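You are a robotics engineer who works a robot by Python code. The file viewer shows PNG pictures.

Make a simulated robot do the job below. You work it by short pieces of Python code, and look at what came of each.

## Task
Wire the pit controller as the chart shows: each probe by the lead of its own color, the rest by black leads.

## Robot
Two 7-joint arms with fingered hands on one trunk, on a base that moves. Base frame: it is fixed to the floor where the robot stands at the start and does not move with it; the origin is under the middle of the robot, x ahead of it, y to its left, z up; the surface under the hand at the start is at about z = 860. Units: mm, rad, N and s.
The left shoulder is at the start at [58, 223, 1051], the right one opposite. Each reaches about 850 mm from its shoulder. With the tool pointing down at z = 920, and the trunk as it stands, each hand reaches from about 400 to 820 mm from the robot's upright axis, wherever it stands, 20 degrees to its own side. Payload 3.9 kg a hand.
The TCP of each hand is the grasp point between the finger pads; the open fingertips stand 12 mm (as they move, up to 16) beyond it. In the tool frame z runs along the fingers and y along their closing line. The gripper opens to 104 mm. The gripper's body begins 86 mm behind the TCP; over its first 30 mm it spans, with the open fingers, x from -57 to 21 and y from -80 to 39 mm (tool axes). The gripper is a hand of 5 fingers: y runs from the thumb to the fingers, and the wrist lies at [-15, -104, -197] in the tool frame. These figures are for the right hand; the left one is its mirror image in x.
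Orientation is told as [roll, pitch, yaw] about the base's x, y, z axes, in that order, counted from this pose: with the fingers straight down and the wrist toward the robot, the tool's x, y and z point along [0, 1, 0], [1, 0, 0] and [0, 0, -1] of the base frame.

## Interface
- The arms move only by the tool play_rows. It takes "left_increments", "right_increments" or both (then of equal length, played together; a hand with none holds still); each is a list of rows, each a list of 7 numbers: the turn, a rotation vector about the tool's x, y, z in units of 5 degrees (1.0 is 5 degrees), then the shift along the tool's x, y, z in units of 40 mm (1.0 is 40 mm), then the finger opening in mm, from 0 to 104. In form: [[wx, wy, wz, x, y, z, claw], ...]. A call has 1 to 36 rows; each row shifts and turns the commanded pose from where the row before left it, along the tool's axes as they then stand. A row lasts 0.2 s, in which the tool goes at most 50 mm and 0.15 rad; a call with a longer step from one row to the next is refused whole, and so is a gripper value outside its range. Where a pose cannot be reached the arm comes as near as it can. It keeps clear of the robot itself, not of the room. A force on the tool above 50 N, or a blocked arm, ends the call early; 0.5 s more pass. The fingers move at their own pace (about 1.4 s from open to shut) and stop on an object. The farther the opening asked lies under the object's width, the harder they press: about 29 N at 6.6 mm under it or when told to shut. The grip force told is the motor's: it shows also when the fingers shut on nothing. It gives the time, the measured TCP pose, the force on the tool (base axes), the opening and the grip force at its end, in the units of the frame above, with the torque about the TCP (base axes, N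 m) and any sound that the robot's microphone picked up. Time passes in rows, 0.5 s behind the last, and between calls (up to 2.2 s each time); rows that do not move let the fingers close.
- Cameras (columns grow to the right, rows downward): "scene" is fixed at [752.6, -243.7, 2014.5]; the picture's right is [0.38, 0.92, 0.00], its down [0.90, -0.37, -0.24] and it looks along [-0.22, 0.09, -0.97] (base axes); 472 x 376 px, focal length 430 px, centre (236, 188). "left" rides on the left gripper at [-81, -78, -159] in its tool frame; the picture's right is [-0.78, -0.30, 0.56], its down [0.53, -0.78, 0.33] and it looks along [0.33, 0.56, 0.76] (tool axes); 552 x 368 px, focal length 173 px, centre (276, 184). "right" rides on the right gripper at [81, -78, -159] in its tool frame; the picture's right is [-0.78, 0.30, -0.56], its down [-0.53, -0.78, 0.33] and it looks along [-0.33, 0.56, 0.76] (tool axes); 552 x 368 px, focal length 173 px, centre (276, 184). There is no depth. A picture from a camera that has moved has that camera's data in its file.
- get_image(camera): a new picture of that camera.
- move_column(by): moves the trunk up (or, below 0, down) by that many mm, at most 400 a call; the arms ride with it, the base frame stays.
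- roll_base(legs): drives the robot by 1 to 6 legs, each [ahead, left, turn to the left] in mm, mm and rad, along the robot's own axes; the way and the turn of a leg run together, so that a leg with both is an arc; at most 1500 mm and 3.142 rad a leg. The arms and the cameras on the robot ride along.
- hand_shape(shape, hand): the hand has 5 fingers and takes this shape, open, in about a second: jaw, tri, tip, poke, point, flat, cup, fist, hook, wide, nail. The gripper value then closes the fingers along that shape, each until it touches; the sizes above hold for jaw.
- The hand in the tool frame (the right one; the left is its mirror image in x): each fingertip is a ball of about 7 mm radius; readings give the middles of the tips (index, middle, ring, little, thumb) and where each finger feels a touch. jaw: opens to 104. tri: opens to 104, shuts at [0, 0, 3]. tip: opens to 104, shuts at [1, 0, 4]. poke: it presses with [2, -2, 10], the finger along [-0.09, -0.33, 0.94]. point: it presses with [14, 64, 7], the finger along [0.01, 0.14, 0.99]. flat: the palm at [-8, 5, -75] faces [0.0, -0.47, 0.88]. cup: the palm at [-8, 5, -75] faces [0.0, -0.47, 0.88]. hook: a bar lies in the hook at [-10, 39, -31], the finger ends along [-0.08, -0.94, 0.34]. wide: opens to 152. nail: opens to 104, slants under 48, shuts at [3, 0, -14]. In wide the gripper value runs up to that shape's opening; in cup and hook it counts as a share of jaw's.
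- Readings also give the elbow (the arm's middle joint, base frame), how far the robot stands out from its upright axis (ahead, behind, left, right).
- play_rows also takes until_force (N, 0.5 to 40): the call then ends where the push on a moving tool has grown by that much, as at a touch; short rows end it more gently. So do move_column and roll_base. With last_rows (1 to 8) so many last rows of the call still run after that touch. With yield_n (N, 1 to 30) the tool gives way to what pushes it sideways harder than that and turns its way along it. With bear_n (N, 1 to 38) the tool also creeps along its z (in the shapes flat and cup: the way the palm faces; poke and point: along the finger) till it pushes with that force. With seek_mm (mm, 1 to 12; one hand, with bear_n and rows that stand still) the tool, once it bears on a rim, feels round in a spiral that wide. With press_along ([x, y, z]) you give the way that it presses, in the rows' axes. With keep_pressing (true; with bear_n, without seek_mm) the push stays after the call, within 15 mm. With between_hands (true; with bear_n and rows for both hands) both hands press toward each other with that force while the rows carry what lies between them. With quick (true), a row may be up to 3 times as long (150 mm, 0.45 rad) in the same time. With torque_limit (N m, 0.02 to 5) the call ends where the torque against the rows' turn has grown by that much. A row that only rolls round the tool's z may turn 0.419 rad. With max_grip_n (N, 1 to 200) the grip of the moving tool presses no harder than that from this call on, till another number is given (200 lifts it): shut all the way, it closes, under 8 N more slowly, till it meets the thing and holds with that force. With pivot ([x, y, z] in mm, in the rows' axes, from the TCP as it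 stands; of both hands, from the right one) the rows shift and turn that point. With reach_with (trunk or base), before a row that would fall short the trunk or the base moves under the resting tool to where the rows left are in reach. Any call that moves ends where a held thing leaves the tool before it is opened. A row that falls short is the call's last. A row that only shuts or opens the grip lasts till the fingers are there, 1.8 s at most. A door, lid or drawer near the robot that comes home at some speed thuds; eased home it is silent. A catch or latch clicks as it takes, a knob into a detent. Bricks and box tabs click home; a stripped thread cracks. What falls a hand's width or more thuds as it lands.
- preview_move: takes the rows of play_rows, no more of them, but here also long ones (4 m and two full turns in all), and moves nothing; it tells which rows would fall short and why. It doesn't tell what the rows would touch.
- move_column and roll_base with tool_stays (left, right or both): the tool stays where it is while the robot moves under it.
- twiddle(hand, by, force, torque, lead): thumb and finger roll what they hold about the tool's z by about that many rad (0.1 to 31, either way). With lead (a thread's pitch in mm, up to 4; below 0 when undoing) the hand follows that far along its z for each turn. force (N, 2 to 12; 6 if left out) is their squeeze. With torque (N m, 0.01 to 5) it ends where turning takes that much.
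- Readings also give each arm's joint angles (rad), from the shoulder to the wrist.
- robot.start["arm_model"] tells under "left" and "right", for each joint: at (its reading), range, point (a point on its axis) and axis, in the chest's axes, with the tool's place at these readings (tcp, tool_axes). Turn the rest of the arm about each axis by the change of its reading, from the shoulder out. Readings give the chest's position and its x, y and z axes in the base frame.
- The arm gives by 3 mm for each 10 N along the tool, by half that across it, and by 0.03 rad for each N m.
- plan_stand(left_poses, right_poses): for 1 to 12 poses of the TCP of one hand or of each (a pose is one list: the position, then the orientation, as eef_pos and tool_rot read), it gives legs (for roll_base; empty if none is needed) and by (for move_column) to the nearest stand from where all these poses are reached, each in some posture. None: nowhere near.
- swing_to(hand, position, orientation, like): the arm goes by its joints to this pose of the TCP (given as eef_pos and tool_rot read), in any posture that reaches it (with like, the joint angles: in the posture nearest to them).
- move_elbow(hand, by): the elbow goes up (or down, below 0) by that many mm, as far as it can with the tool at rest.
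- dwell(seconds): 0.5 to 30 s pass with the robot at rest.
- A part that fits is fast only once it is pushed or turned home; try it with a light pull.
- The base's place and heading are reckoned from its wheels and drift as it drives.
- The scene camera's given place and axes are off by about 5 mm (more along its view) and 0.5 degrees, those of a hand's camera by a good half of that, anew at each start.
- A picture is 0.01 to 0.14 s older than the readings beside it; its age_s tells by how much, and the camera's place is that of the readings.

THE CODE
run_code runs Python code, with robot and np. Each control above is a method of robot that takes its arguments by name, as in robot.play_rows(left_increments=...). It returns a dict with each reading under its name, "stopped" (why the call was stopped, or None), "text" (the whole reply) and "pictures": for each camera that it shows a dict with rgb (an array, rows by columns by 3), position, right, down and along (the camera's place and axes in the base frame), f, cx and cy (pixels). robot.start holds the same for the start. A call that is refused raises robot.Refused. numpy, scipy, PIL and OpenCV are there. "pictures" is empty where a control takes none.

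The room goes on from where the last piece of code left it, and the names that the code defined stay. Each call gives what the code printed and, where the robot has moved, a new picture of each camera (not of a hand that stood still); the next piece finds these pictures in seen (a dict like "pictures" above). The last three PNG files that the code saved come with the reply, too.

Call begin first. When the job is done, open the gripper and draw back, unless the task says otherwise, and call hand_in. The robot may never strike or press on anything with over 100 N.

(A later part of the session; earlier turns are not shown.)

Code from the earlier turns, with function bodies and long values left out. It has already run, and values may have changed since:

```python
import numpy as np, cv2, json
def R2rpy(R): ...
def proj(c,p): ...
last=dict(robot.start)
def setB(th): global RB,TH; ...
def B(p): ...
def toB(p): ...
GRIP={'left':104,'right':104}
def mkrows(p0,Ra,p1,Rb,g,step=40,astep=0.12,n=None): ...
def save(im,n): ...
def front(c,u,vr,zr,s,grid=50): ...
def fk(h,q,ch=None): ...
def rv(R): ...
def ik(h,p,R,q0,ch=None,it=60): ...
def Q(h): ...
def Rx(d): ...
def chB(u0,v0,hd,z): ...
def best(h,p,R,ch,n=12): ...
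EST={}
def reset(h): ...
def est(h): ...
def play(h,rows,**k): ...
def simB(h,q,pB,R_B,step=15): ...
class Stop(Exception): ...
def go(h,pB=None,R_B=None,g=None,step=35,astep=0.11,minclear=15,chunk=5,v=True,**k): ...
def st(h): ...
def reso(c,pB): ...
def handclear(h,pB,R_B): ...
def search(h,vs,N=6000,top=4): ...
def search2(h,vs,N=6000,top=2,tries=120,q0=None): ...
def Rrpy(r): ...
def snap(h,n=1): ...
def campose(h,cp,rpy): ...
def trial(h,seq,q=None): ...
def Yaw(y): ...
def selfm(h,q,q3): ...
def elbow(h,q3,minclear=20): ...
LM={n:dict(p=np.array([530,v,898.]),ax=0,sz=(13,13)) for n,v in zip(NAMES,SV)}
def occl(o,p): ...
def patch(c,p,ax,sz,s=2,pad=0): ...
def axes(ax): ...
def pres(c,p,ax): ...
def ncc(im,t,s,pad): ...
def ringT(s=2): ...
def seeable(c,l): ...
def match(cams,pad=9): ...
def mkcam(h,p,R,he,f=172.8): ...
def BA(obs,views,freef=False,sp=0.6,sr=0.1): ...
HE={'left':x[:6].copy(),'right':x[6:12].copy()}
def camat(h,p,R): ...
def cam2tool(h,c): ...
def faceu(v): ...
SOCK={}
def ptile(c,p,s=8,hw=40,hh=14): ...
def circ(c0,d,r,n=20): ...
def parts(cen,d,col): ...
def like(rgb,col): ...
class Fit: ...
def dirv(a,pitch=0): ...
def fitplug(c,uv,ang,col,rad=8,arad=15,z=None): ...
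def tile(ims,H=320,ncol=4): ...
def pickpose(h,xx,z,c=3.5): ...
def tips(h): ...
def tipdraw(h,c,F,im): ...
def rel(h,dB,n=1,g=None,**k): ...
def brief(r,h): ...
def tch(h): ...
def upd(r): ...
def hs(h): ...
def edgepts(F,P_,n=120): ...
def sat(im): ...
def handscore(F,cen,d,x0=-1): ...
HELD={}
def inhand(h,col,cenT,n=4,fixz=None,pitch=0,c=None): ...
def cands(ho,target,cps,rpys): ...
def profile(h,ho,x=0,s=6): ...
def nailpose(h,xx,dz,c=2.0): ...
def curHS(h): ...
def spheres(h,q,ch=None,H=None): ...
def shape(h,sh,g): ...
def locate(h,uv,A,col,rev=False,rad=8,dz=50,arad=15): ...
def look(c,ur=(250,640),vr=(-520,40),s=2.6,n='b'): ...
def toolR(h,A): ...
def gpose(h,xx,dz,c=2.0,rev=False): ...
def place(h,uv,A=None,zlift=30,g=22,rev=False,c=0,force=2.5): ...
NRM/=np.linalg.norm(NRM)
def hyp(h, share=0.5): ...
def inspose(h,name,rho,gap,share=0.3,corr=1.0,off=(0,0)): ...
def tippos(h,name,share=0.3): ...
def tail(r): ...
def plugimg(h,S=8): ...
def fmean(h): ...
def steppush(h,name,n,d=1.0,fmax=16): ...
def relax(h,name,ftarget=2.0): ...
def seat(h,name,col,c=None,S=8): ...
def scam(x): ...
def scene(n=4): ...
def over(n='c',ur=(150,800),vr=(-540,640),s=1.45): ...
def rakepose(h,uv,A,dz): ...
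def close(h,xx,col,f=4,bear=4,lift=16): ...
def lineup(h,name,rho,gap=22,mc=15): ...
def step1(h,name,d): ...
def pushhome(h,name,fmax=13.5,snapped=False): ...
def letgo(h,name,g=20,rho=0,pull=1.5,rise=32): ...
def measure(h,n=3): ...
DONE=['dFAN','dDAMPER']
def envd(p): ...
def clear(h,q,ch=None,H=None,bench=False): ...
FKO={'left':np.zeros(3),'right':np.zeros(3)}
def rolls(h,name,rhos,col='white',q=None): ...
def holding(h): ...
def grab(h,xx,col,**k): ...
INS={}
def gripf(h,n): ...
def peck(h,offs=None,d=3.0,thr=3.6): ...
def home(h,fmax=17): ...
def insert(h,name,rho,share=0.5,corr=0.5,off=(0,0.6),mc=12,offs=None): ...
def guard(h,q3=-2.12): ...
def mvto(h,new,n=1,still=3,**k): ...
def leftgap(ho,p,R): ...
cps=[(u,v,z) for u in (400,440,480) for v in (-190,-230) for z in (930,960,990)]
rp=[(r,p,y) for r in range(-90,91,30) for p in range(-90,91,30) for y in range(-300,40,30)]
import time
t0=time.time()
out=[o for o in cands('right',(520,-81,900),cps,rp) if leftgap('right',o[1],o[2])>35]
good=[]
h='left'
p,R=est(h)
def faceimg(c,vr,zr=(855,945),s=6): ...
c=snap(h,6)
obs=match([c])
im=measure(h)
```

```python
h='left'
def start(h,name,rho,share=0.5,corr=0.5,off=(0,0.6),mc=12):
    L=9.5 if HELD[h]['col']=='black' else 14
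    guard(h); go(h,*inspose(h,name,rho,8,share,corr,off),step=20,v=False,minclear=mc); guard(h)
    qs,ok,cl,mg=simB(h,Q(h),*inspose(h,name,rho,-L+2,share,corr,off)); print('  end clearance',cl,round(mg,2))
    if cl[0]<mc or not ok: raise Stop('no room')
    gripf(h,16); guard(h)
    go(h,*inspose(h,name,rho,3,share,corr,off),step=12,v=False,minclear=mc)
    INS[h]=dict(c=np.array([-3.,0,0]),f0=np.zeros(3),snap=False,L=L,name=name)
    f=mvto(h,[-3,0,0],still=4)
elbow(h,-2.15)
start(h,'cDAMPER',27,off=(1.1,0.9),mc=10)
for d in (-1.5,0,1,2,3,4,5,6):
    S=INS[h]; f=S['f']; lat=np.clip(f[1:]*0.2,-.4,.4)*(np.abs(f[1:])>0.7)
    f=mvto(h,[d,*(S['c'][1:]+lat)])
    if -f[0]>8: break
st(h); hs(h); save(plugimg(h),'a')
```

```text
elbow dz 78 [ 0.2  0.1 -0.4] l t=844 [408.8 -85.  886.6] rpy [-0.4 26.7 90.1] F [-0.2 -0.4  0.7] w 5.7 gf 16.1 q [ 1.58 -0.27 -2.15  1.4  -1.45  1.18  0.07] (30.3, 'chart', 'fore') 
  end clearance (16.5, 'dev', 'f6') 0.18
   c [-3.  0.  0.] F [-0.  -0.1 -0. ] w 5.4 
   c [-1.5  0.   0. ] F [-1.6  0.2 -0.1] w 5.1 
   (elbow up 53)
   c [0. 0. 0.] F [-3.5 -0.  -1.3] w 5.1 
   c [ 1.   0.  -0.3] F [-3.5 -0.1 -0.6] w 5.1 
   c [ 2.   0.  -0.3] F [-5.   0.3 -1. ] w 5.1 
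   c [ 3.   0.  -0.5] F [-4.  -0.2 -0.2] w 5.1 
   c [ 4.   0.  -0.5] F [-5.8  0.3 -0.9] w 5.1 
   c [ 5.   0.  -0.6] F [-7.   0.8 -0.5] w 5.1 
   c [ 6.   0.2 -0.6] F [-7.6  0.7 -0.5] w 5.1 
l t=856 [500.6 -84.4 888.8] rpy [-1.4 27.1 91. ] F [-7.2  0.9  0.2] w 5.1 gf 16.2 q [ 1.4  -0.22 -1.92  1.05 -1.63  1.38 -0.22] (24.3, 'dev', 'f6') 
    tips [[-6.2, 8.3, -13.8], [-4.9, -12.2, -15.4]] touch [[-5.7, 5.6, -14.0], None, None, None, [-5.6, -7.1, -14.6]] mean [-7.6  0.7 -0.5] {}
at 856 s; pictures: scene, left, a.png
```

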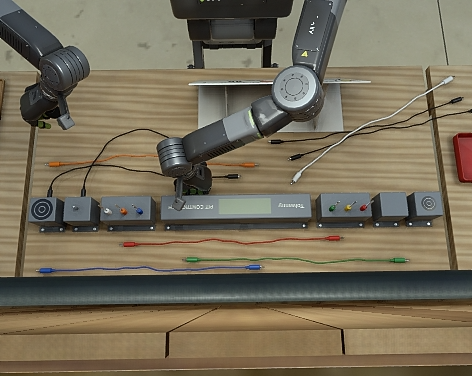

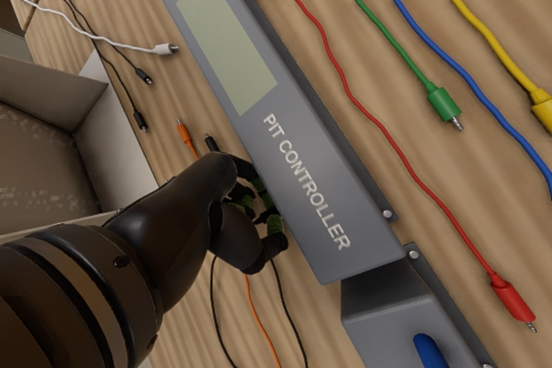

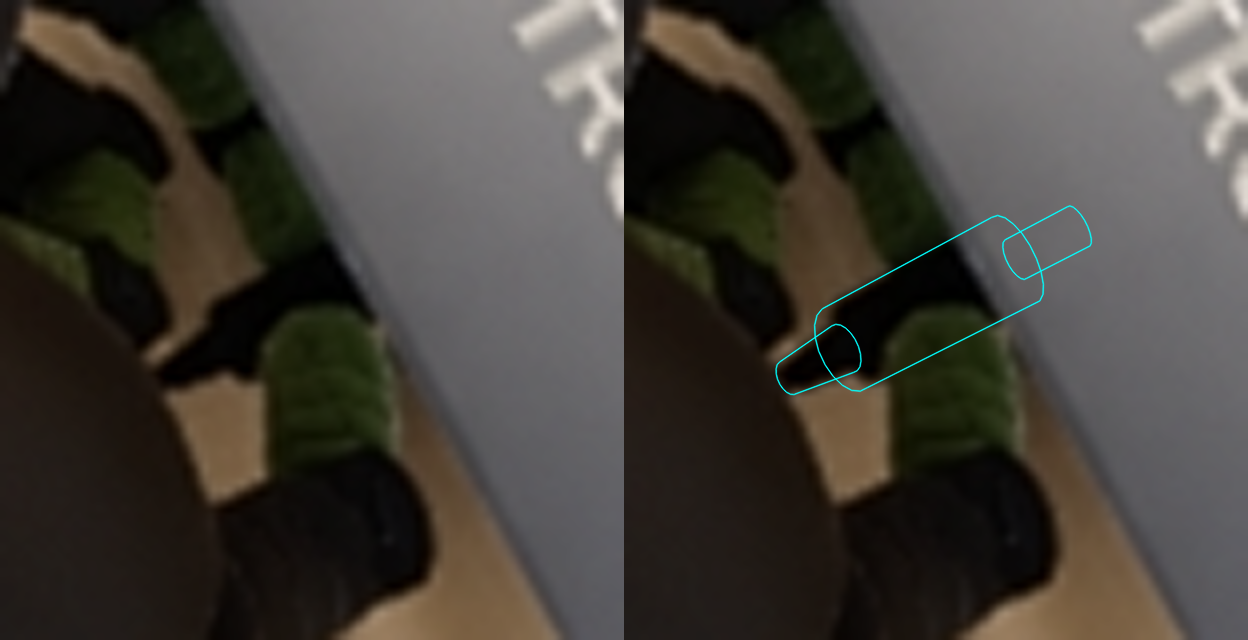

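```python
h='left'
ok=home(h); print(ok); st(h); hs(h); save(plugimg(h),'a')
```

```text
c [ 7.2  0.2 -0.6] F [-9.1  1.2 -0.8] w 5.1 
   c [ 8.4  0.4 -0.6] F [-7.7 -0.6  0.3] w 5.5 
   c [ 9.6  0.4 -0.6] F [-8.4 -0.9  0.4] w 5.5 
   c [10.8  0.2 -0.6] F [-10.5  -0.9   0.1] w 5.5 
   (elbow up 52)
   c [12.   0.  -0.6] F [-10.6   0.5  -0.8] w 5.6 
   c [13.2  0.  -0.6] F [-10.3   0.3  -0.4] w 6.0 
   c [14.4  0.  -0.6] F [-9.6 -0.4  0.2] w 5.5 snap
   c [15.2  0.  -0.6] F [-9.4  0.7  0.2] w 5.4 
   c [16.   0.  -0.6] F [-10.5  -0.   -1.1] w 5.4 
True
l t=866 [507.2 -85.  888.6] rpy [-1.3 27.2 90.9] F [-11.3  -0.8  -0.5] w 5.4 gf 23.2 q [ 1.44 -0.25 -1.99  1.01 -1.54  1.34 -0.25] (17.6, 'dev', 'f6') 
    tips [[-3.5, 9.3, -13.7], [-2.9, -12.0, -14.7]] touch [[-2.1, 5.0, -14.0], None, None, None, [-2.4, -7.3, -16.3]] mean [-10.5  -0.   -1.1] {}
at 866 s; pictures: scene, left, a.png
```

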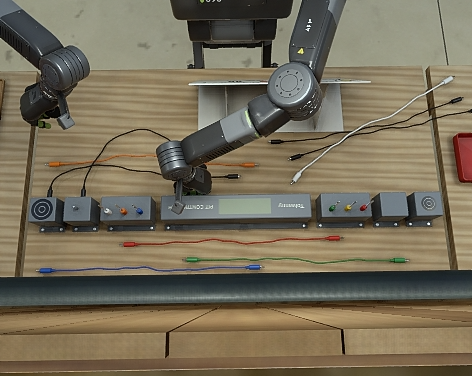

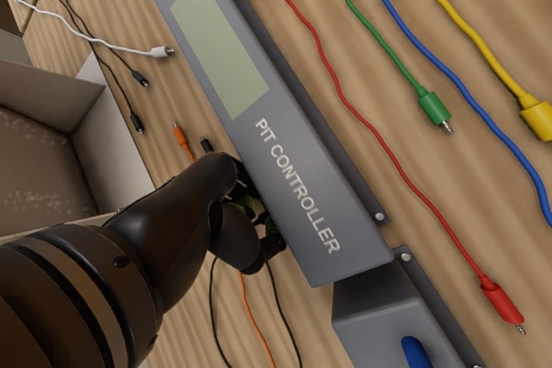

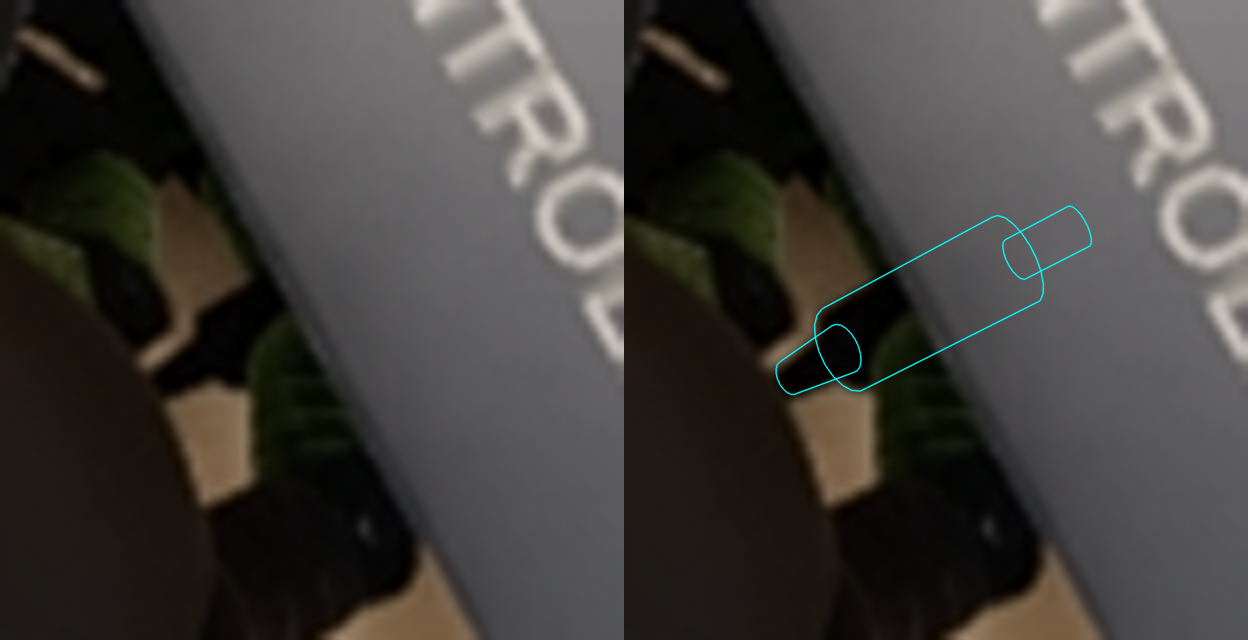

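```python
def letgo(h,name,g=20,pull=1.5,rise=32):
    S=INS[h]
    for i in range(8):
        f=-S['f'][0]
        if f<-pull+0.5: break
        mvto(h,S['c']-[float(np.clip((f+pull)*0.4,0.6,3.5)),0,0])
    ok=-S['f'][0]<-pull+0.5; print('  holds a light pull:',ok)
    rel(h,NRM*0.7); play(h,[[0,0,0,0,0,0,g]]*2); hs(h); HELD.pop(h,None); guard(h)
    zt=est(h)[1][:,2]; r=rel(h,-zt*rise-NRM*2,n=4,until_force=5); st(h)
    if name not in DONE: DONE.append(name)
    return ok
h='left'
letgo(h,'cDAMPER'); guard(h)
p,R=est(h); go(h,p+[-70,10,15],R,step=25)
save(seat(h,'cDAMPER','black'),'a')
```

```text
c [12.5  0.  -0.6] F [-7.  -0.3 -1.4] w 5.3 
   c [ 9.1  0.  -0.6] F [-2.2 -2.8 -0.4] w 5.3 
   c [ 7.6  0.  -0.6] F [ 0.6 -3.3 -0.1] w 5.1 
   c [ 7.   0.  -0.6] F [ 2.  -3.2  0.3] w 5.1 
  holds a light pull: True
    tips [[-1.7, 18.4, -13.0], [-3.6, -18.0, -15.2]] touch None mean [ 0.3 -0.7  0.1] {}
l t=874 [502.1 -69.4 917.1] rpy [-1.5 27.1 90.9] F [-0.1 -0.4 -0.5] w 20.2 gf 0.0 q [ 1.32 -0.12 -1.68  1.17 -1.83  1.56 -0.21] (22.2, 'chart', 'upper') 
   (elbow up 83)
l t=876 [431.4 -59.1 931.8] rpy [-1.5 27.1 90.9] F [-0.6 -1.  -0.6] w 20.2 gf 0.0 q [ 1.58 -0.11 -1.98  1.5  -1.55  1.33  0.07] (39.9, 'chart', 'wrist') 
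  seat cDAMPER gap 0.00 score 66.40 cam [-14.  26. 209.]
at 876 s; pictures: scene, left, a.png
```

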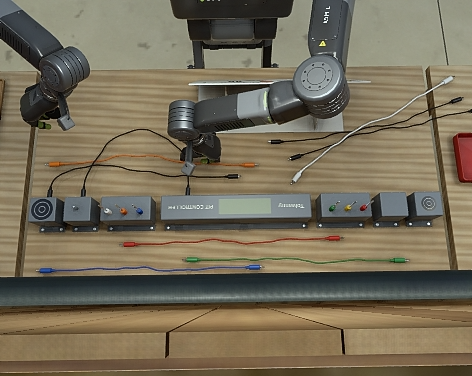

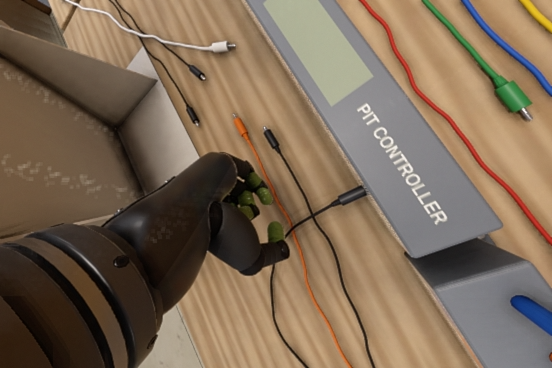

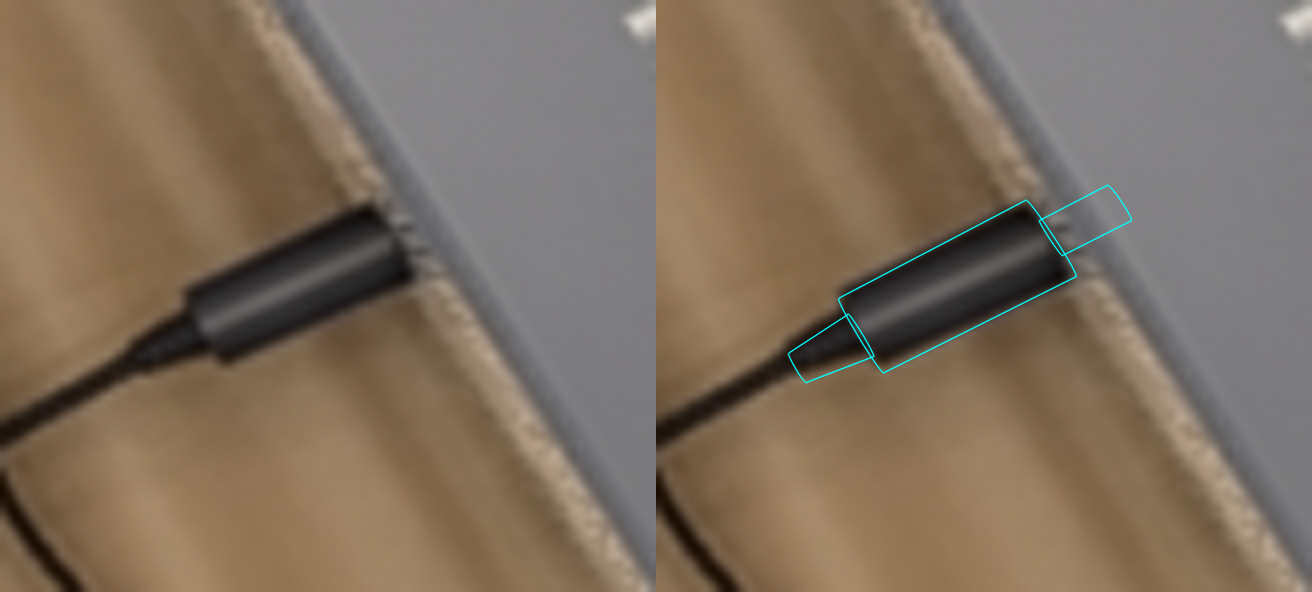

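```python
def chartgap(h,q=None):
    q=Q(h) if q is None else q
    C,r,nm=spheres(h,q); return float((envd(toB(C)+FKO[h])['chart']-r)[-16:].min())
def guard(h,q3=-2.12,lim=26):
    q=Q(h)
    if chartgap(h)<lim and q[2]>q3+0.06:
        qs=selfm(h,q,q3); dz=fk(h,qs[-1])[2][3][2]-fk(h,qs[0])[2][3][2]
        if dz>6 and chartgap(h,qs[-1])>chartgap(h)+1: upd(robot.move_elbow(hand=h,by=float(dz))); print('   (elbow up %.0f)'%dz)
def go(h,pB=None,R_B=None,g=None,step=35,astep=0.11,minclear=15,chunk=5,v=True,**k):
    if pB is None: pB=est(h)[0]
    if R_B is None: R_B=est(h)[1]
    pB=np.asarray(pB,float); g=GRIP[h] if g is None else g
    while True:
        guard(h,lim=36)
        qs,ok,cl,mg=simB(h,Q(h),pB,R_B)
        if cl[0]<minclear+8 and cl[2] in('upper','elbow','fore'):
            guard(h,lim=1e3); qs,ok,cl,mg=simB(h,Q(h),pB,R_B)
        if cl[0]<minclear: raise Stop(f'clearance {cl} ok={ok} margin={mg:.2f}')
        rows=mkrows(EST[h]['p'],EST[h]['R'],B(pB),RB@R_B,g,step,astep)
        if not ok or mg<0.03:
            t=robot.preview_move(**{h+'_increments':rows})['text']
            if 'every row is in reach' not in t: raise Stop(t)
        ch_=3 if min(chartgap(h,q) for q in qs)<50 else chunk
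        part=rows[:ch_] if len(rows)>ch_+(ch_>3) else rows
        r=play(h,part,**k)
        if r['stopped']: st(h); raise Stop(r['stopped'])
        if np.linalg.norm(EST[h]['inn'])>6: st(h); raise Stop('off by %s'%EST[h]['inn'])
        if len(part)==len(rows): break
    if v: st(h)
ch=chB(66,55,0,1277)
sv=last['right_shape']; last['right_shape']='nail'
try:
    for A in (90,75,60,45):
        p,R=gpose('right',np.r_[458,43,A],0); b=best('right',p,R,ch,n=10); print(A,b)
    p,R=gpose('right',np.r_[458,43,90],0,rev=True); print('rev',best('right',p,R,ch,n=10))
finally: last['right_shape']=sv
over(ur=(200,620),vr=(-520,300),s=1.5)
```

```text
90 (19, array([ 1.23,  0.33, -1.97,  1.88, -2.72,  1.37, -1.25]), (18.8, 'chart', 'fore'))
75 (16, array([ 1.13,  0.28, -1.85,  1.83, -2.69,  1.58, -1.13]), (16.3, 'chart', 'fore'))
60 (19, array([ 1.02,  0.22, -1.72,  1.75, -2.7 ,  1.77, -1.02]), (19.3, 'chart', 'fore'))
45 (24, array([ 1.08,  0.14, -1.76,  1.65, -2.53,  1.85, -0.76]), (24.2, 'chart', 'fore'))
rev (74, array([ 1.38, -0.02, -2.12,  0.94, -0.87,  1.45,  0.78]), (14.0, 'dev', 'f20'))
at 876 s; pictures: c.png
```

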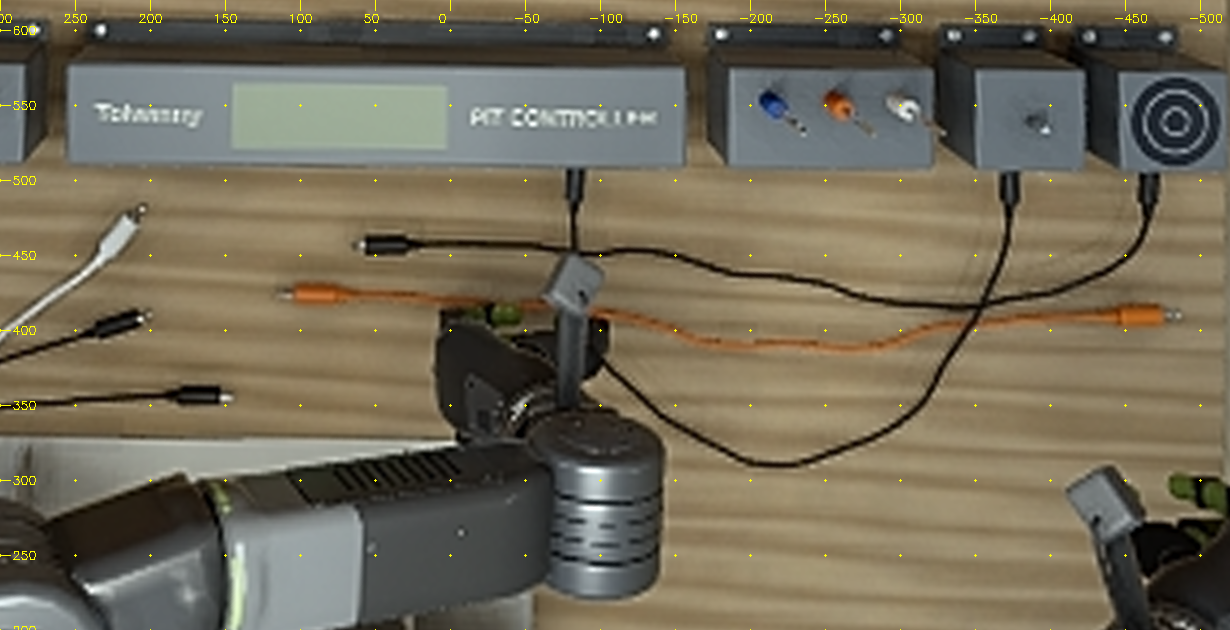

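```python
h='left'
go(h,(445,120,960),Rx(-10)@Yaw(95),v=False); go(h,(450,330,1010),Yaw(90),v=False); go(h,(430,540,1080),Yaw(70))
h='right'; reset(h)
shape(h,'nail',22)
q=trial(h,[((400,-300,980),Yaw(-130)),((440,-120,960),Yaw(-175)),gpose(h,np.r_[458,43,90],50,-18,True),gpose(h,np.r_[458,43,90],0,0,True),((440,30,895),Yaw(-180)),((385,-70,895),Yaw(-170)),((270,-170,895),Yaw(-140)),((220,-230,895),Yaw(-130))])
```

```text
l t=884 [ 430.   540.5 1081. ] rpy [-0.1  0.2 70. ] F [-0.   0.9  0.6] w 20.2 gf 0.0 q [ 2.16  1.5  -2.18  2.1  -2.17  1.68 -1.35] (119.7, 'chart', 'wrist') 
r [ 400 -300  980] [   0.    0. -130.] True (102.7, 'probe', 'cam') 0.14 [ 1.75  0.92 -2.14  1.9  -1.56  1.78  0.08] sees [-240] [-459] res 0.11
r [ 440 -120  960] [   0.    0. -175.] True (72.8, 'dev', 'f14') 0.24 [ 1.56  0.51 -1.95  1.49 -1.06  1.63  0.8 ] sees [67] [-280] res 0.01
r [458.  64. 904.] [  0.   0. 180.] True (34.0, 'dev', 'f15') 0.38 [ 1.39 -0.02 -1.91  0.96 -1.    1.58  0.89] sees [291] [-82] res 0.13
r [458.  46. 854.] [  0.   0. 180.] True (14.0, 'dev', 'f20') 0.38 [ 1.3  -0.02 -1.95  0.88 -1.04  1.54  0.81] sees [142] [-82] res 0.29
r [440  30 895] [   0.    0. -180.] True (35.4, 'dev', 'f16') 0.45 [ 1.39  0.11 -1.93  1.15 -1.02  1.51  0.93] sees [216] [-82] res 0.14
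r [385 -70 895] [   0.    0. -170.] True (56.8, 'dev', 'f16') 0.51 [ 1.46  0.4  -2.02  1.58 -1.14  1.46  0.89] sees [] [] res 0.00
r [ 270 -170  895] [   0.    0. -140.] True (3.4, 'chart', 'wrist') 0.33 [ 1.52  0.61 -2.23  2.15 -1.5   1.45  0.8 ] sees [] [] res 0.00
r [ 220 -230  895] [   0.    0. -130.] True (4.1, 'chart', 'wrist') 0.15 [ 1.55  0.77 -2.4   2.36 -1.76  1.47  0.75] sees [] [] res 0.00
at 887 s; pictures: scene, right, left
```

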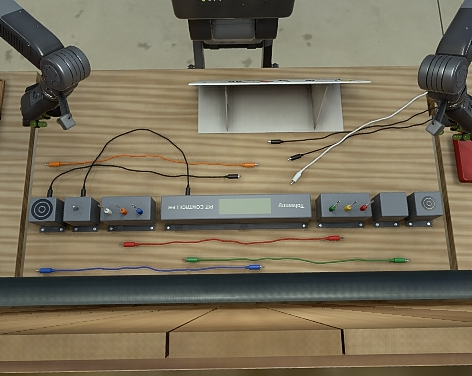

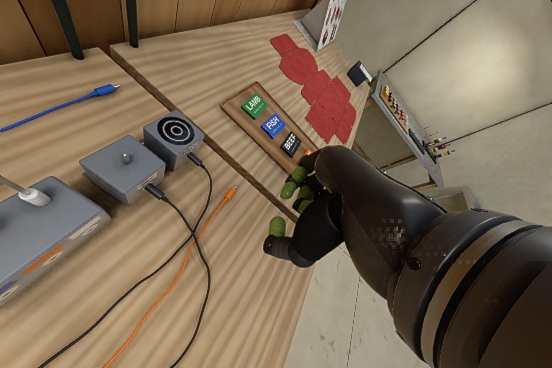

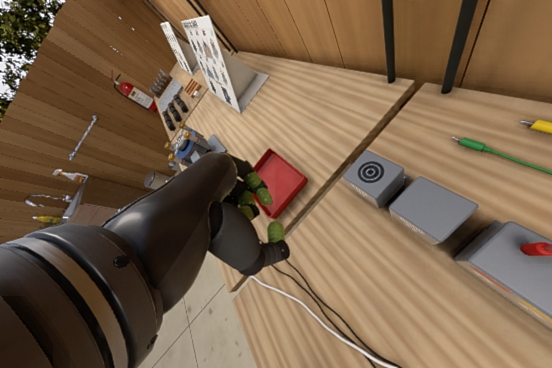

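```python
h='right'
for uv in [(240,-200),(250,-260),(280,-180),(250,-330),(380,-180),(400,-200)]:
    for A in (110,80,50):
        a=best(h,*gpose(h,np.r_[uv,A],0,rev=True),ch,n=6); b=best(h,*gpose(h,np.r_[uv,A],0),ch,n=6)
        print(uv,A,'rev',a and (a[0],a[2]),'nat',b and (b[0],b[2],b[1].round(1)))
```

```text
(240, -200) 110 rev (91, (24.6, 'table', 'f0')) nat (19, (24.5, 'table', 'f0'), array([ 0.7,  1.5, -2. ,  2.4,  2.7,  0.8, -1.6]))
(240, -200) 80 rev (128, (24.5, 'table', 'f0')) nat None
(240, -200) 50 rev (125, (24.5, 'table', 'f0')) nat None
(250, -260) 110 rev (126, (24.5, 'table', 'f0')) nat (48, (24.5, 'table', 'f0'), array([-1. ,  0.5,  0.4,  2.3, -2.3,  0.8,  2.8]))
(250, -260) 80 rev (149, (24.5, 'table', 'f0')) nat None
(250, -260) 50 rev (156, (24.5, 'table', 'f0')) nat None
(280, -180) 110 rev (87, (24.5, 'table', 'f0')) nat (19, (24.5, 'table', 'f0'), array([-0.7,  0.7, -0. ,  2.4, -2.8,  0.9, -2.9]))
(280, -180) 80 rev (134, (24.5, 'table', 'f0')) nat None
(280, -180) 50 rev (155, (24.5, 'table', 'f0')) nat (7, (-15.6, 'chart', 'cam'), array([ 1.3,  0.6, -2.5,  2.4, -2.8,  1.8, -0.2]))
(250, -330) 110 rev (116, (24.5, 'table', 'f0')) nat (86, (24.5, 'table', 'f0'), array([-0.9,  0.4,  0.6,  2.2, -2. ,  1. ,  2.5]))
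(250, -330) 80 rev (163, (24.5, 'table', 'f0')) nat (3, (24.5, 'table', 'f0'), array([-1. ,  0.4,  0.5,  2.3, -2.6,  0.9, -3. ]))
(250, -330) 50 rev (169, (24.5, 'table', 'f0')) nat None
(380, -180) 110 rev (78, (24.5, 'table', 'f0')) nat (48, (24.5, 'table', 'f0'), array([-0.2,  0.9, -0.3,  2.2, -2.7,  1. , -2.7]))
(380, -180) 80 rev (66, (24.5, 'table', 'f0')) nat None
(380, -180) 50 rev (86, (24.5, 'table', 'f0')) nat (19, (22.7, 'chart', 'wrist'), array([ 1.1,  0.9, -2. ,  2.2, -2.8,  1.7, -0.8]))
(400, -200) 110 rev (58, (24.5, 'table', 'f0')) nat (54, (24.5, 'table', 'f0'), array([ 0. ,  1.1, -0.7,  2.2, -2.7,  0.8, -2.5]))
(400, -200) 80 rev (49, (10.0, 'probe', 'wrist')) nat None
(400, -200) 50 rev (67, (24.5, 'table', 'f0')) nat (32, (24.5, 'table', 'f0'), array([ 1.5,  0.7, -2.5,  2.2, -2.7,  1.4, -0.5]))
at 887 s; pictures: none, as the robot has not moved
```

```python
h='right'
go(h,(400,-300,990),Yaw(-125),v=False); go(h,(440,-120,970),Yaw(-175),v=False)
xx,im=locate(h,(457,43),90,'black',rev=True); save(im,'a')
grab(h,xx,'black',c=0,rev=True,mc=8); gripf(h,10); assert holding(h)
```

```text
plug [456.9  43.1  90.6] score 81.74
r t=898 [456.4  46.3 853.5] rpy [   0.2    0.  -179.3] F [ 0.8 -0.1  1.6] w 22.4 gf 0.0 q [ 1.28  0.   -1.91  0.92 -1.09  1.55  0.83] (17.4, 'dev', 'f20') stopped in row 6 (right hand): the force on the tool changed by as much as was asked; the commanded pose now lies on the row's line, as far along as the tool got
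    tips [[2.3, 18.0, -13.3], [2.2, -19.1, -14.3]] touch [[5.8, 14.0, -5.3], None, None, None, None] mean None {}
    tips [[4.2, 8.8, -14.3], [2.9, -12.5, -15.0]] touch [[3.7, 4.2, -13.8], None, None, None, [3.2, -8.0, -14.0]] mean [-0.1 -0.3  1.4] {}
r t=901 [456.6  46.7 865.8] rpy [   0.2    0.  -179.5] F [-0.3 -0.3  0.3] w 6.7 gf 4.6 q [ 1.3   0.01 -1.9   0.95 -1.09  1.55  0.86] (26.2, 'dev', 'f20') 
    tips [[4.2, 8.8, -14.3], [2.9, -12.5, -15.0]] touch [[2.7, 3.7, -12.0], None, None, None, [2.9, -8.1, -13.3]] mean None {}
at 903 s; pictures: scene, right, a.png
```

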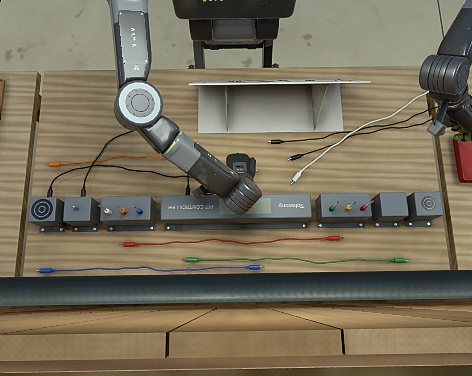

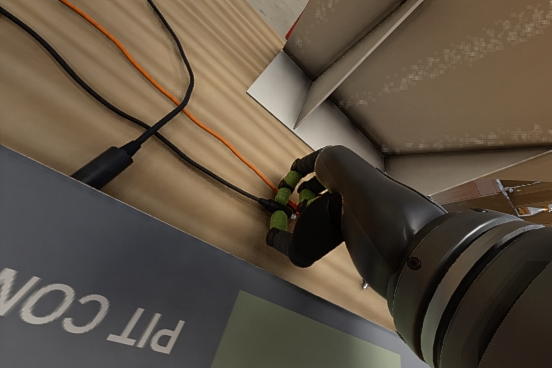

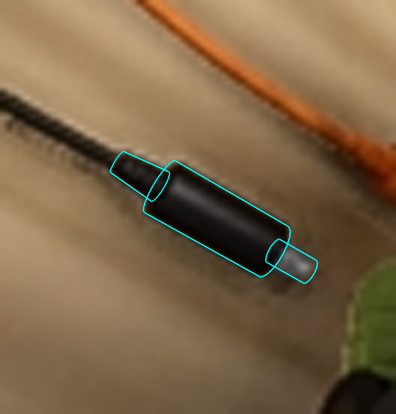

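```python
h='right'
seq=[((425,25,905),Yaw(-180)),((385,-80,908),Yaw(-170)),((310,-200,905),Yaw(-150)),((250,-330,950),Yaw(-125)),((230,-450,1060),Yaw(-100))]
q=trial(h,seq)
for p,R in seq: go(h,p,R,step=22,v=False); print(toB(last['right_ft_force']).round(1),holding(h))
st(h); over(ur=(150,620),vr=(-560,200),s=1.5)
```

```text
r [425  25 905] [   0.    0. -180.] True (40.7, 'dev', 'f16') 0.47 [ 1.39  0.17 -1.88  1.26 -1.07  1.51  1.  ] sees [104] [-82] res 0.39
r [385 -80 908] [   0.    0. -170.] True (71.4, 'dev', 'f16') 0.5 [ 1.44  0.45 -1.96  1.62 -1.17  1.51  0.9 ] sees [] [] res 0.00
r [ 310 -200  905] [   0.    0. -150.] True (64.0, 'chart', 'wrist') 0.44 [ 1.51  0.77 -2.13  2.03 -1.44  1.54  0.7 ] sees [] [] res 0.00
r [ 250 -330  950] [   0.    0. -125.] True (64.8, 'chart', 'wrist') 0.12 [ 1.74  1.28 -2.36  2.39 -1.87  1.75  0.21] sees [] [] res 0.00
r [ 230 -450 1060] [   0.    0. -100.] True (136.1, 'table', 'f0') 0.0 [ 1.72  1.98 -1.79  2.5  -2.19  1.96 -0.99] sees [] [] res 0.00
[-0.3 -0.4  0. ] True
[ 0.3 -0.4 -0.1] True
[-0.5  0.7 -0.5] True
[ 0.1  0.6 -0.2] True
[ 0.6 -0.5  0.3] True
r t=914 [ 228.8 -449.5 1059. ] rpy [   0.   -0. -100.] F [ 0.6 -0.5  0.3] w 4.5 gf 9.6 q [ 1.55  1.98 -1.67  2.51 -2.17  1.91 -0.94] (229.1, 'table', 'f0')
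at 914 s; pictures: scene, right, c.png
```

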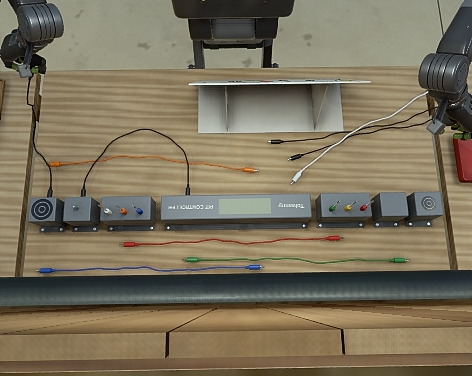

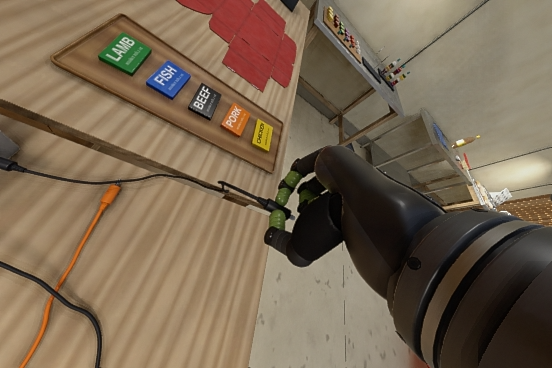

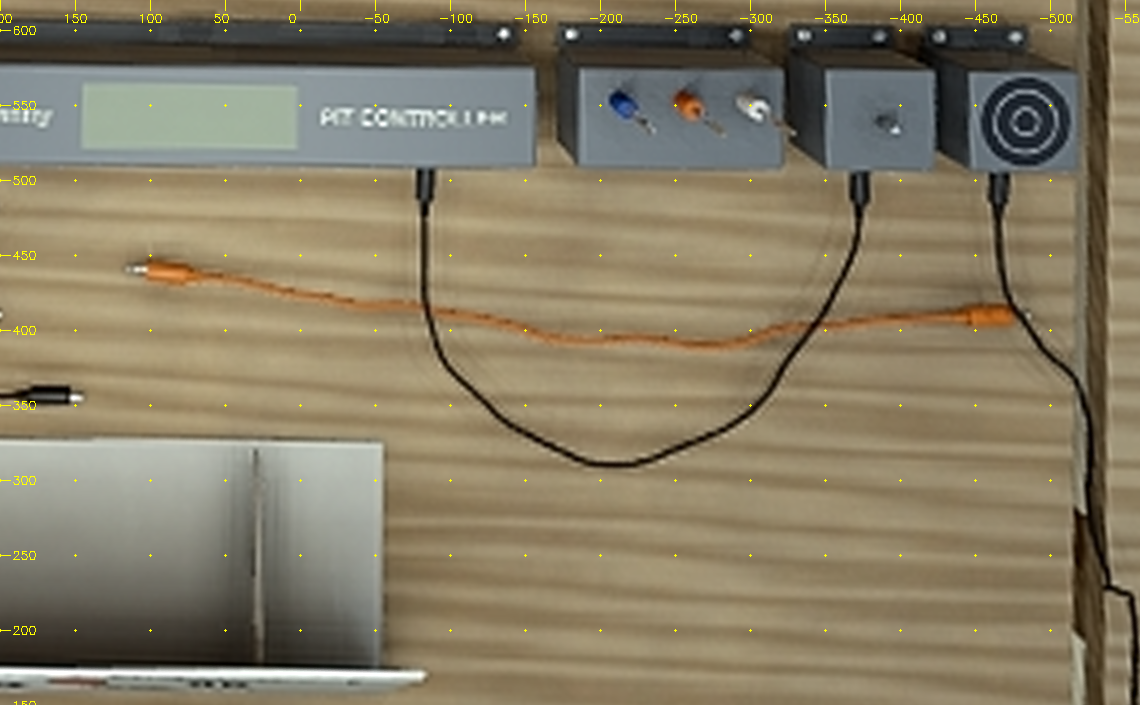

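```python
h='right'
tgt=np.r_[445,-200,10]
seq=[((270,-360,1020),Yaw(-135)),((310,-230,960),Yaw(-190)),((380,-195,920),Yaw(-240)),gpose(h,tgt,30,0,True)]
q=trial(h,seq+[gpose(h,tgt,0,0,True)])
for p,R in seq: go(h,p,R,step=25,v=False); print(toB(last['right_ft_force']).round(1),holding(h))
place(h,tgt[:2],tgt[2],rev=True,c=0,zlift=45)
go(h,(400,-230,950),Yaw(-180),v=False); go(h,(410,-220,950),Yaw(-100))
look(snap(h,2),(250,560),(-520,40),2.2)
```

```text
r [ 270 -360 1020] [   0.    0. -135.] True (183.0, 'chart', 'wrist') 0.0 [-0.71  1.88  0.34  2.32 -1.58  1.77  0.12] sees [] [] res 0.00
r [ 310 -230  960] [  0.   0. 170.] True (118.3, 'chart', 'f9') 0.0 [-1.15  2.26  0.58  2.01 -0.96  1.23  0.85] sees [] [] res 0.00
r [ 380 -195  920] [  0.   0. 120.] True (90.4, 'table', 'f0') 0.0 [-1.15  2.41  0.33  1.81 -0.32  0.74  0.96] sees [553] [-198] res 0.79
r [ 448. -200.  884.] [  0.   0. 100.] False (56.1, 'dev', 'f12') 0.0 [-1.15  2.57  0.15  1.69  0.28  0.62  0.72] sees [553] [-280] res 1.02
r [ 448. -200.  854.] [  0.   0. 100.] False (58.0, 'dev', 'f12') 0.0 [-1.15  2.57  0.12  1.73  0.34  0.56  0.64] sees [553] [-280] res 1.36
[ 0.2 -0.2 -0.3] True
[ 0.8 -0.2  0.8] True
[-0.3  0.8  0.1] True
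Traceback (most recent call last):
  File "code130", line 5, in <module>
    for p,R in seq: go(h,p,R,step=25,v=False); print(toB(last['right_ft_force']).round(1),holding(h))
                    ~~^^^^^^^^^^^^^^^^^^^^^^^
  File "code125", line 22, in go
    if 'every row is in reach' not in t: raise Stop(t)
                                         ^^^^^^^^^^^^^
Stop: right hand would fall short: row 3, 4 (row 3: joint 1, 2 at its end (1 is at the shoulder); short by 16.0 mm and 0.07 rad; another posture of the arm reaches the last pose; with reach_with the robot looks for a place from which the rows are in reach)
right fingertips at the last pose, as now bent (base frame): [[339.0, -341.0, 897.0], [350.0, -354.0, 943.0], [366.0, -360.0, 949.0], [378.0, -364.0, 955.0], [337.0, -362.0, 899.0]]
at 925 s; pictures: scene, right
```

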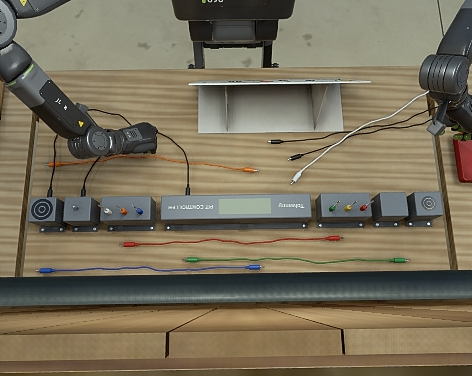

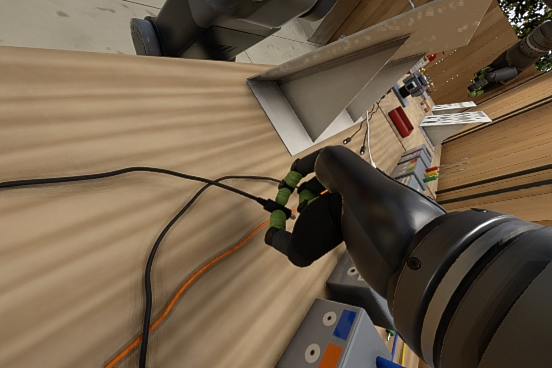

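```python
h='right'; st(h); print(last['right_elbow'] if 'right_elbow' in last else [k for k in last if 'elb' in k])
print([j['range'] for j in robot.start['arm_model']['right']['joints']] if 'joints' in robot.start['arm_model']['right'] else robot.start['arm_model']['right'])
```

```text
r t=925 [ 379.  -194.8  920.1] rpy [ -0.   -0.  120.1] F [-0.3  0.8  0.1] w 4.5 gf 10.3 q [-1.15  2.34  0.4   1.84 -0.45  0.76  1.06] (90.7, 'table', 'f0') 
[127.1, -482.9, 1352.1]
{'at': [2.2595, 0.8957, -1.03899, 1.75318, -1.57202, 2.01149, -2.30558], 'range': [[-1.15192, 2.96706], [-0.40143, 2.56563], [-2.56563, 2.56563], [0.03491, 2.51327], [-2.86234, 2.86234], [-2.00713, 2.00713], [-3.00197, 3.00197]], 'point': [[37.9, -152.4, 0.5], [37.8, -221.9, 0.6], [85.2, -298.6, 39.8], [199.5, -466.8, 147.7], [219.9, -415.1, 229.4], [241.5, -276.9, 380.1], [281.6, -277.0, 342.5]], 'axis': [[-0.0002, -1.0, 0.0011], [0.637, -0.0009, -0.7708], [0.4816, -0.7803, 0.399], [-0.8542, -0.3163, 0.4126], [0.1051, 0.6721, 0.7329], [-0.508, 0.6699, -0.5414], [0.7284, -0.0014, -0.6852]], 'slides': [False, False, False, False, False, False, False], 'tcp': [377.9, -262.2, 203.4], 'tool_axes': [[0.0005, 1.0, -0.0016], [0.9856, -0.0003, 0.1693], [0.1693, -0.0016, -0.9856]]}
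at 925 s; pictures: none, as the robot has not moved
```

```python
h='right'
for q3 in (0.2,0.0,-0.3,-0.6,-1.0):
    qs=selfm(h,Q(h),q3); q=qs[-1]; print(q3,len(qs),q.round(2),'elbow dz',round(fk(h,q)[2][3][2]-fk(h,Q(h))[2][3][2]))
    trial(h,[gpose(h,np.r_[440,-200,30],30,0,True),gpose(h,np.r_[440,-200,30],0,0,True)],q=q)
```

```text
0.2 10 [-1.09  2.49  0.22  1.84 -0.15  0.71  0.82] elbow dz 27
r [ 442. -199.  884.] [  0.   0. 120.] False (61.4, 'probe', 'wrist') 0.0 [-1.15  2.57  0.22  1.66 -0.03  0.77  0.72] sees [553] [-240] res 0.95
r [ 442. -199.  854.] [  0.   0. 120.] False (63.3, 'probe', 'wrist') 0.0 [-1.15  2.57  0.19  1.7   0.01  0.7   0.67] sees [553] [-240] res 1.37
0.0 10 [-1.09  2.49  0.22  1.84 -0.15  0.71  0.82] elbow dz 27
r [ 442. -199.  884.] [  0.   0. 120.] False (61.4, 'probe', 'wrist') 0.0 [-1.15  2.57  0.22  1.66 -0.03  0.77  0.72] sees [553] [-240] res 0.95
r [ 442. -199.  854.] [  0.   0. 120.] False (63.3, 'probe', 'wrist') 0.0 [-1.15  2.57  0.19  1.7   0.01  0.7   0.67] sees [553] [-240] res 1.37
-0.3 10 [-1.09  2.49  0.22  1.84 -0.15  0.71  0.82] elbow dz 27
r [ 442. -199.  884.] [  0.   0. 120.] False (61.4, 'probe', 'wrist') 0.0 [-1.15  2.57  0.22  1.66 -0.03  0.77  0.72] sees [553] [-240] res 0.95
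r [ 442. -199.  854.] [  0.   0. 120.] False (63.3, 'probe', 'wrist') 0.0 [-1.15  2.57  0.19  1.7   0.01  0.7   0.67] sees [553] [-240] res 1.37
-0.6 10 [-1.09  2.49  0.22  1.84 -0.15  0.71  0.82] elbow dz 27
r [ 442. -199.  884.] [  0.   0. 120.] False (61.4, 'probe', 'wrist') 0.0 [-1.15  2.57  0.22  1.66 -0.03  0.77  0.72] sees [553] [-240] res 0.95
r [ 442. -199.  854.] [  0.   0. 120.] False (63.3, 'probe', 'wrist') 0.0 [-1.15  2.57  0.19  1.7   0.01  0.7   0.67] sees [553] [-240] res 1.37
-1.0 10 [-1.09  2.49  0.22  1.84 -0.15  0.71  0.82] elbow dz 27
r [ 442. -199.  884.] [  0.   0. 120.] False (61.4, 'probe', 'wrist') 0.0 [-1.15  2.57  0.22  1.66 -0.03  0.77  0.72] sees [553] [-240] res 0.95
r [ 442. -199.  854.] [  0.   0. 120.] False (63.3, 'probe', 'wrist') 0.0 [-1.15  2.57  0.19  1.7   0.01  0.7   0.67] sees [553] [-240] res 1.37
at 925 s; pictures: none, as the robot has not moved
```

```python
h='right'
for uv in [(425,-200),(425,-230),(425,-170),(435,-170),(445,-150),(420,-260)]:
    for A in (15,30,45):
        qs,ok,cl,mg=simB(h,Q(h),*gpose(h,np.r_[uv,A],0,0,True))
        print(uv,A,ok,cl,qs[-1].round(2))
```

```text
(425, -200) 15 False (59.3, 'table', 'f0') [-1.15  2.57  0.12  1.76  0.28  0.58  0.61]
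(425, -200) 30 False (65.4, 'table', 'f0') [-1.15  2.57  0.17  1.73  0.03  0.68  0.64]
(425, -200) 45 False (69.0, 'probe', 'wrist') [-1.15  2.57  0.23  1.73 -0.19  0.77  0.63]
(425, -230) 15 False (56.4, 'table', 'f0') [-1.15  2.57  0.05  1.71  0.33  0.65  0.54]
(425, -230) 30 False (62.1, 'table', 'f0') [-1.15  2.57  0.11  1.69  0.08  0.73  0.56]
(425, -230) 45 False (65.9, 'probe', 'wrist') [-1.15  2.57  0.17  1.68 -0.15  0.81  0.55]
(425, -170) 15 False (63.9, 'table', 'f0') [-1.15  2.57  0.18  1.81  0.23  0.52  0.7 ]
(425, -170) 30 False (70.1, 'table', 'f0') [-1.15  2.57  0.23  1.78 -0.03  0.63  0.73]
(425, -170) 45 False (75.7, 'probe', 'wrist') [-1.15  2.57  0.28  1.77 -0.24  0.73  0.71]
(435, -170) 15 False (66.2, 'table', 'f0') [-1.15  2.57  0.19  1.78  0.21  0.53  0.72]
(435, -170) 30 False (72.4, 'table', 'f0') [-1.15  2.57  0.24  1.76 -0.03  0.64  0.74]
(435, -170) 45 False (73.2, 'probe', 'wrist') [-1.15  2.57  0.29  1.75 -0.24  0.74  0.72]
(445, -150) 15 False (68.8, 'dev', 'f12') [-1.15  2.57  0.24  1.79  0.16  0.51  0.8 ]
(445, -150) 30 False (75.7, 'probe', 'wrist') [-1.15  2.57  0.29  1.77 -0.07  0.62  0.81]
(445, -150) 45 False (74.4, 'probe', 'wrist') [-1.15  2.57  0.34  1.76 -0.27  0.73  0.77]
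(420, -260) 15 False (53.9, 'table', 'f0') [-1.15  2.57 -0.02  1.67  0.38  0.71  0.46]
(420, -260) 30 False (59.1, 'table', 'f0') [-1.15  2.57  0.04  1.65  0.13  0.78  0.47]
(420, -260) 45 False (63.7, 'table', 'f0') [-1.15  2.57  0.1   1.64 -0.1   0.84  0.46]
at 925 s; pictures: none, as the robot has not moved
```

```python
h='right'
go(h,(320,-250,980),Yaw(-190),step=25,v=False); go(h,(290,-380,1020),Yaw(-140),step=25)
def swingsim(h,q1,n=20):
    q0=Q(h); P=[];an=[];cl=[]
    p0,R0_,_,_=fk(h,q0)
    for t in np.linspace(0,1,n):
        q=q0*(1-t)+q1*t; p,R,_,_=fk(h,q); P.append(toB(p)); an.append(np.degrees(np.linalg.norm(rv(R0_.T@R)))); cl.append(clear(h,q))
    P=np.array(P); print(q1.round(2),'box',P.min(0).round(),P.max(0).round(),'turn %.0f'%max(an),min(cl))
p,R=est(h)
for q3 in (-1.7,-2.0,-2.3):
    q,ok=ik(h,B(p),RB@R,np.array([1.7,1.2,-2.2,2.2,-1.7,1.75,0.2])); q=selfm(h,q,q3)[-1]; swingsim(h,q)
```

```text
r t=931 [ 289.5 -380.3 1020.1] rpy [  -0.     0.1 -140. ] F [-0.6 -0.4 -0.7] w 3.8 gf 10.3 q [-0.53  2.26 -0.04  2.21 -1.36  1.36  0.03] (190.7, 'table', 'f0') 
[ 1.92  1.43 -2.15  2.21 -1.63  1.99  0.07] box [ 210. -441.  984.] [ 290. -372. 1040.] turn 23 (153.0, 'table', 'f0')
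[ 1.92  1.43 -2.15  2.21 -1.63  1.99  0.07] box [ 210. -441.  984.] [ 290. -372. 1040.] turn 23 (153.0, 'table', 'f0')
[ 2.05  1.42 -2.3   2.21 -1.62  1.97  0.08] box [ 207. -441.  979.] [ 289. -366. 1040.] turn 24 (147.3, 'table', 'f0')
at 931 s; pictures: scene, right
```

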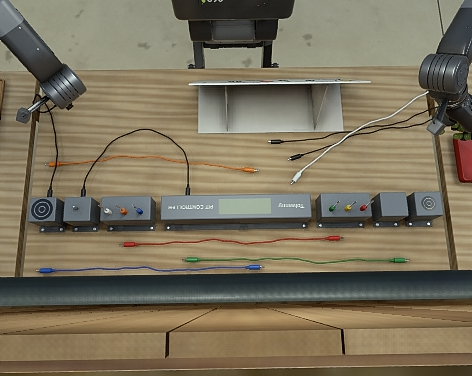

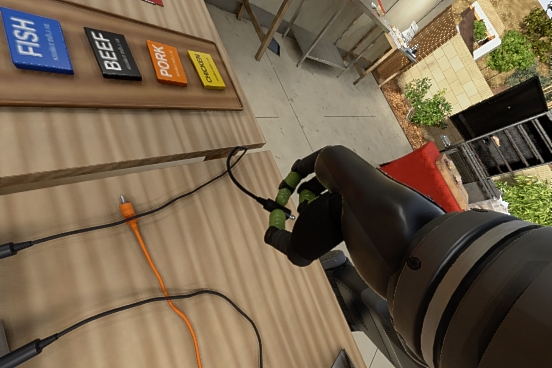

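```python
def swing(h,pB,R_B,like):
    r=upd(robot.swing_to(hand=h,position=[float(x) for x in B(pB)],orientation=[float(x) for x in R2rpy(RB@R_B)],like=[float(x) for x in like])); reset(h); st(h)
h='right'
p=np.array([310,-350,990.]); R=Yaw(-140)
q,ok=ik(h,B(p),RB@R,np.array([1.8,1.2,-2.2,2.2,-1.7,1.75,0.2])); swingsim(h,q)
swing(h,p,R,q); print(holding(h))
tgt=np.r_[445,-200,10]
seq=[((330,-230,950),Yaw(-190)),((385,-195,915),Yaw(-240)),gpose(h,tgt,30,0,True)]
q=trial(h,seq+[gpose(h,tgt,0,0,True)])
```

```text
[ 1.84  1.26 -2.2   2.15 -1.59  1.85  0.18] box [ 216. -430.  952.] [ 310. -335. 1030.] turn 26 (120.2, 'table', 'f0')
r t=936 [ 309.5 -349.8  989.2] rpy [   0.    -0.1 -140.2] F [-0.5  0.5 -0.2] w 3.8 gf 10.4 q [ 1.78  1.28 -2.13  2.16 -1.6   1.88  0.19] (159.9, 'table', 'f0') 
True
r [ 330 -230  950] [  0.   0. 170.] True (120.4, 'table', 'f0') 0.16 [ 1.61  1.03 -2.04  1.94 -1.15  1.5   0.96] sees [] [] res 0.00
r [ 385 -195  915] [  0.   0. 120.] True (85.4, 'table', 'f0') 0.53 [ 1.5   1.07 -2.01  1.8  -0.99  1.05  1.45] sees [553] [-198] res 0.80
r [ 448. -200.  884.] [  0.   0. 100.] True (38.1, 'dev', 'f12') 0.56 [ 1.42  1.   -1.99  1.6  -0.9   0.88  1.57] sees [553] [-280] res 1.02
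r [ 448. -200.  854.] [  0.   0. 100.] True (24.5, 'table', 'f0') 0.58 [ 1.35  0.97 -1.98  1.53 -0.88  0.84  1.51] sees [553] [-280] res 1.36
at 936 s; pictures: scene, right
```

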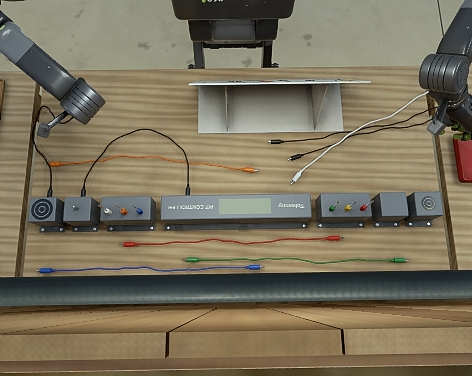

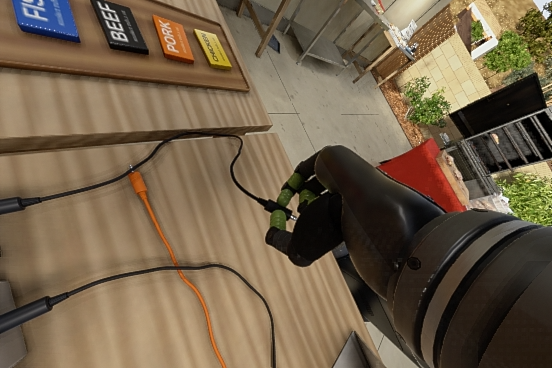

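```python
h='right'
for p,R in seq: go(h,p,R,step=25,v=False); print(toB(last['right_ft_force']).round(1),holding(h))
place(h,tgt[:2],tgt[2],rev=True,c=0,zlift=45)
go(h,(400,-215,945),Yaw(-180),v=False); go(h,(410,-210,935),Yaw(-95))
look(snap(h,2),(250,560),(-520,40),2.2)
```

```text
[0.3 1.1 0. ] True
[ 0.3 -0.3  0.4] True
[ 0.7 -1.   0. ] True
r t=945 [ 447.2 -200.3  857.5] rpy [ -0.2   0.1 100. ] F [ 0.1 -0.7 -0.7] w 4.1 gf 9.7 q [ 1.31  0.98 -1.93  1.55 -0.93  0.85  1.53] (28.2, 'table', 'f0') stopped in row 5 (right hand): the force on the tool changed by as much as was asked; the commanded pose now lies on the row's line, as far along as the tool got
    tips [[1.4, 17.8, -12.7], [2.2, -19.0, -14.7]] touch None mean None {}
r t=956 [ 410.1 -209.9  934.9] rpy [ -0.1  -0.1 -94.9] F [-0.2  0.6  0.8] w 21.7 gf 0.0 q [ 1.63  0.66 -2.16  2.04 -1.83  1.7  -0.07] (46.0, 'chart', 'wrist')
at 956 s; pictures: scene, right, b.png
```

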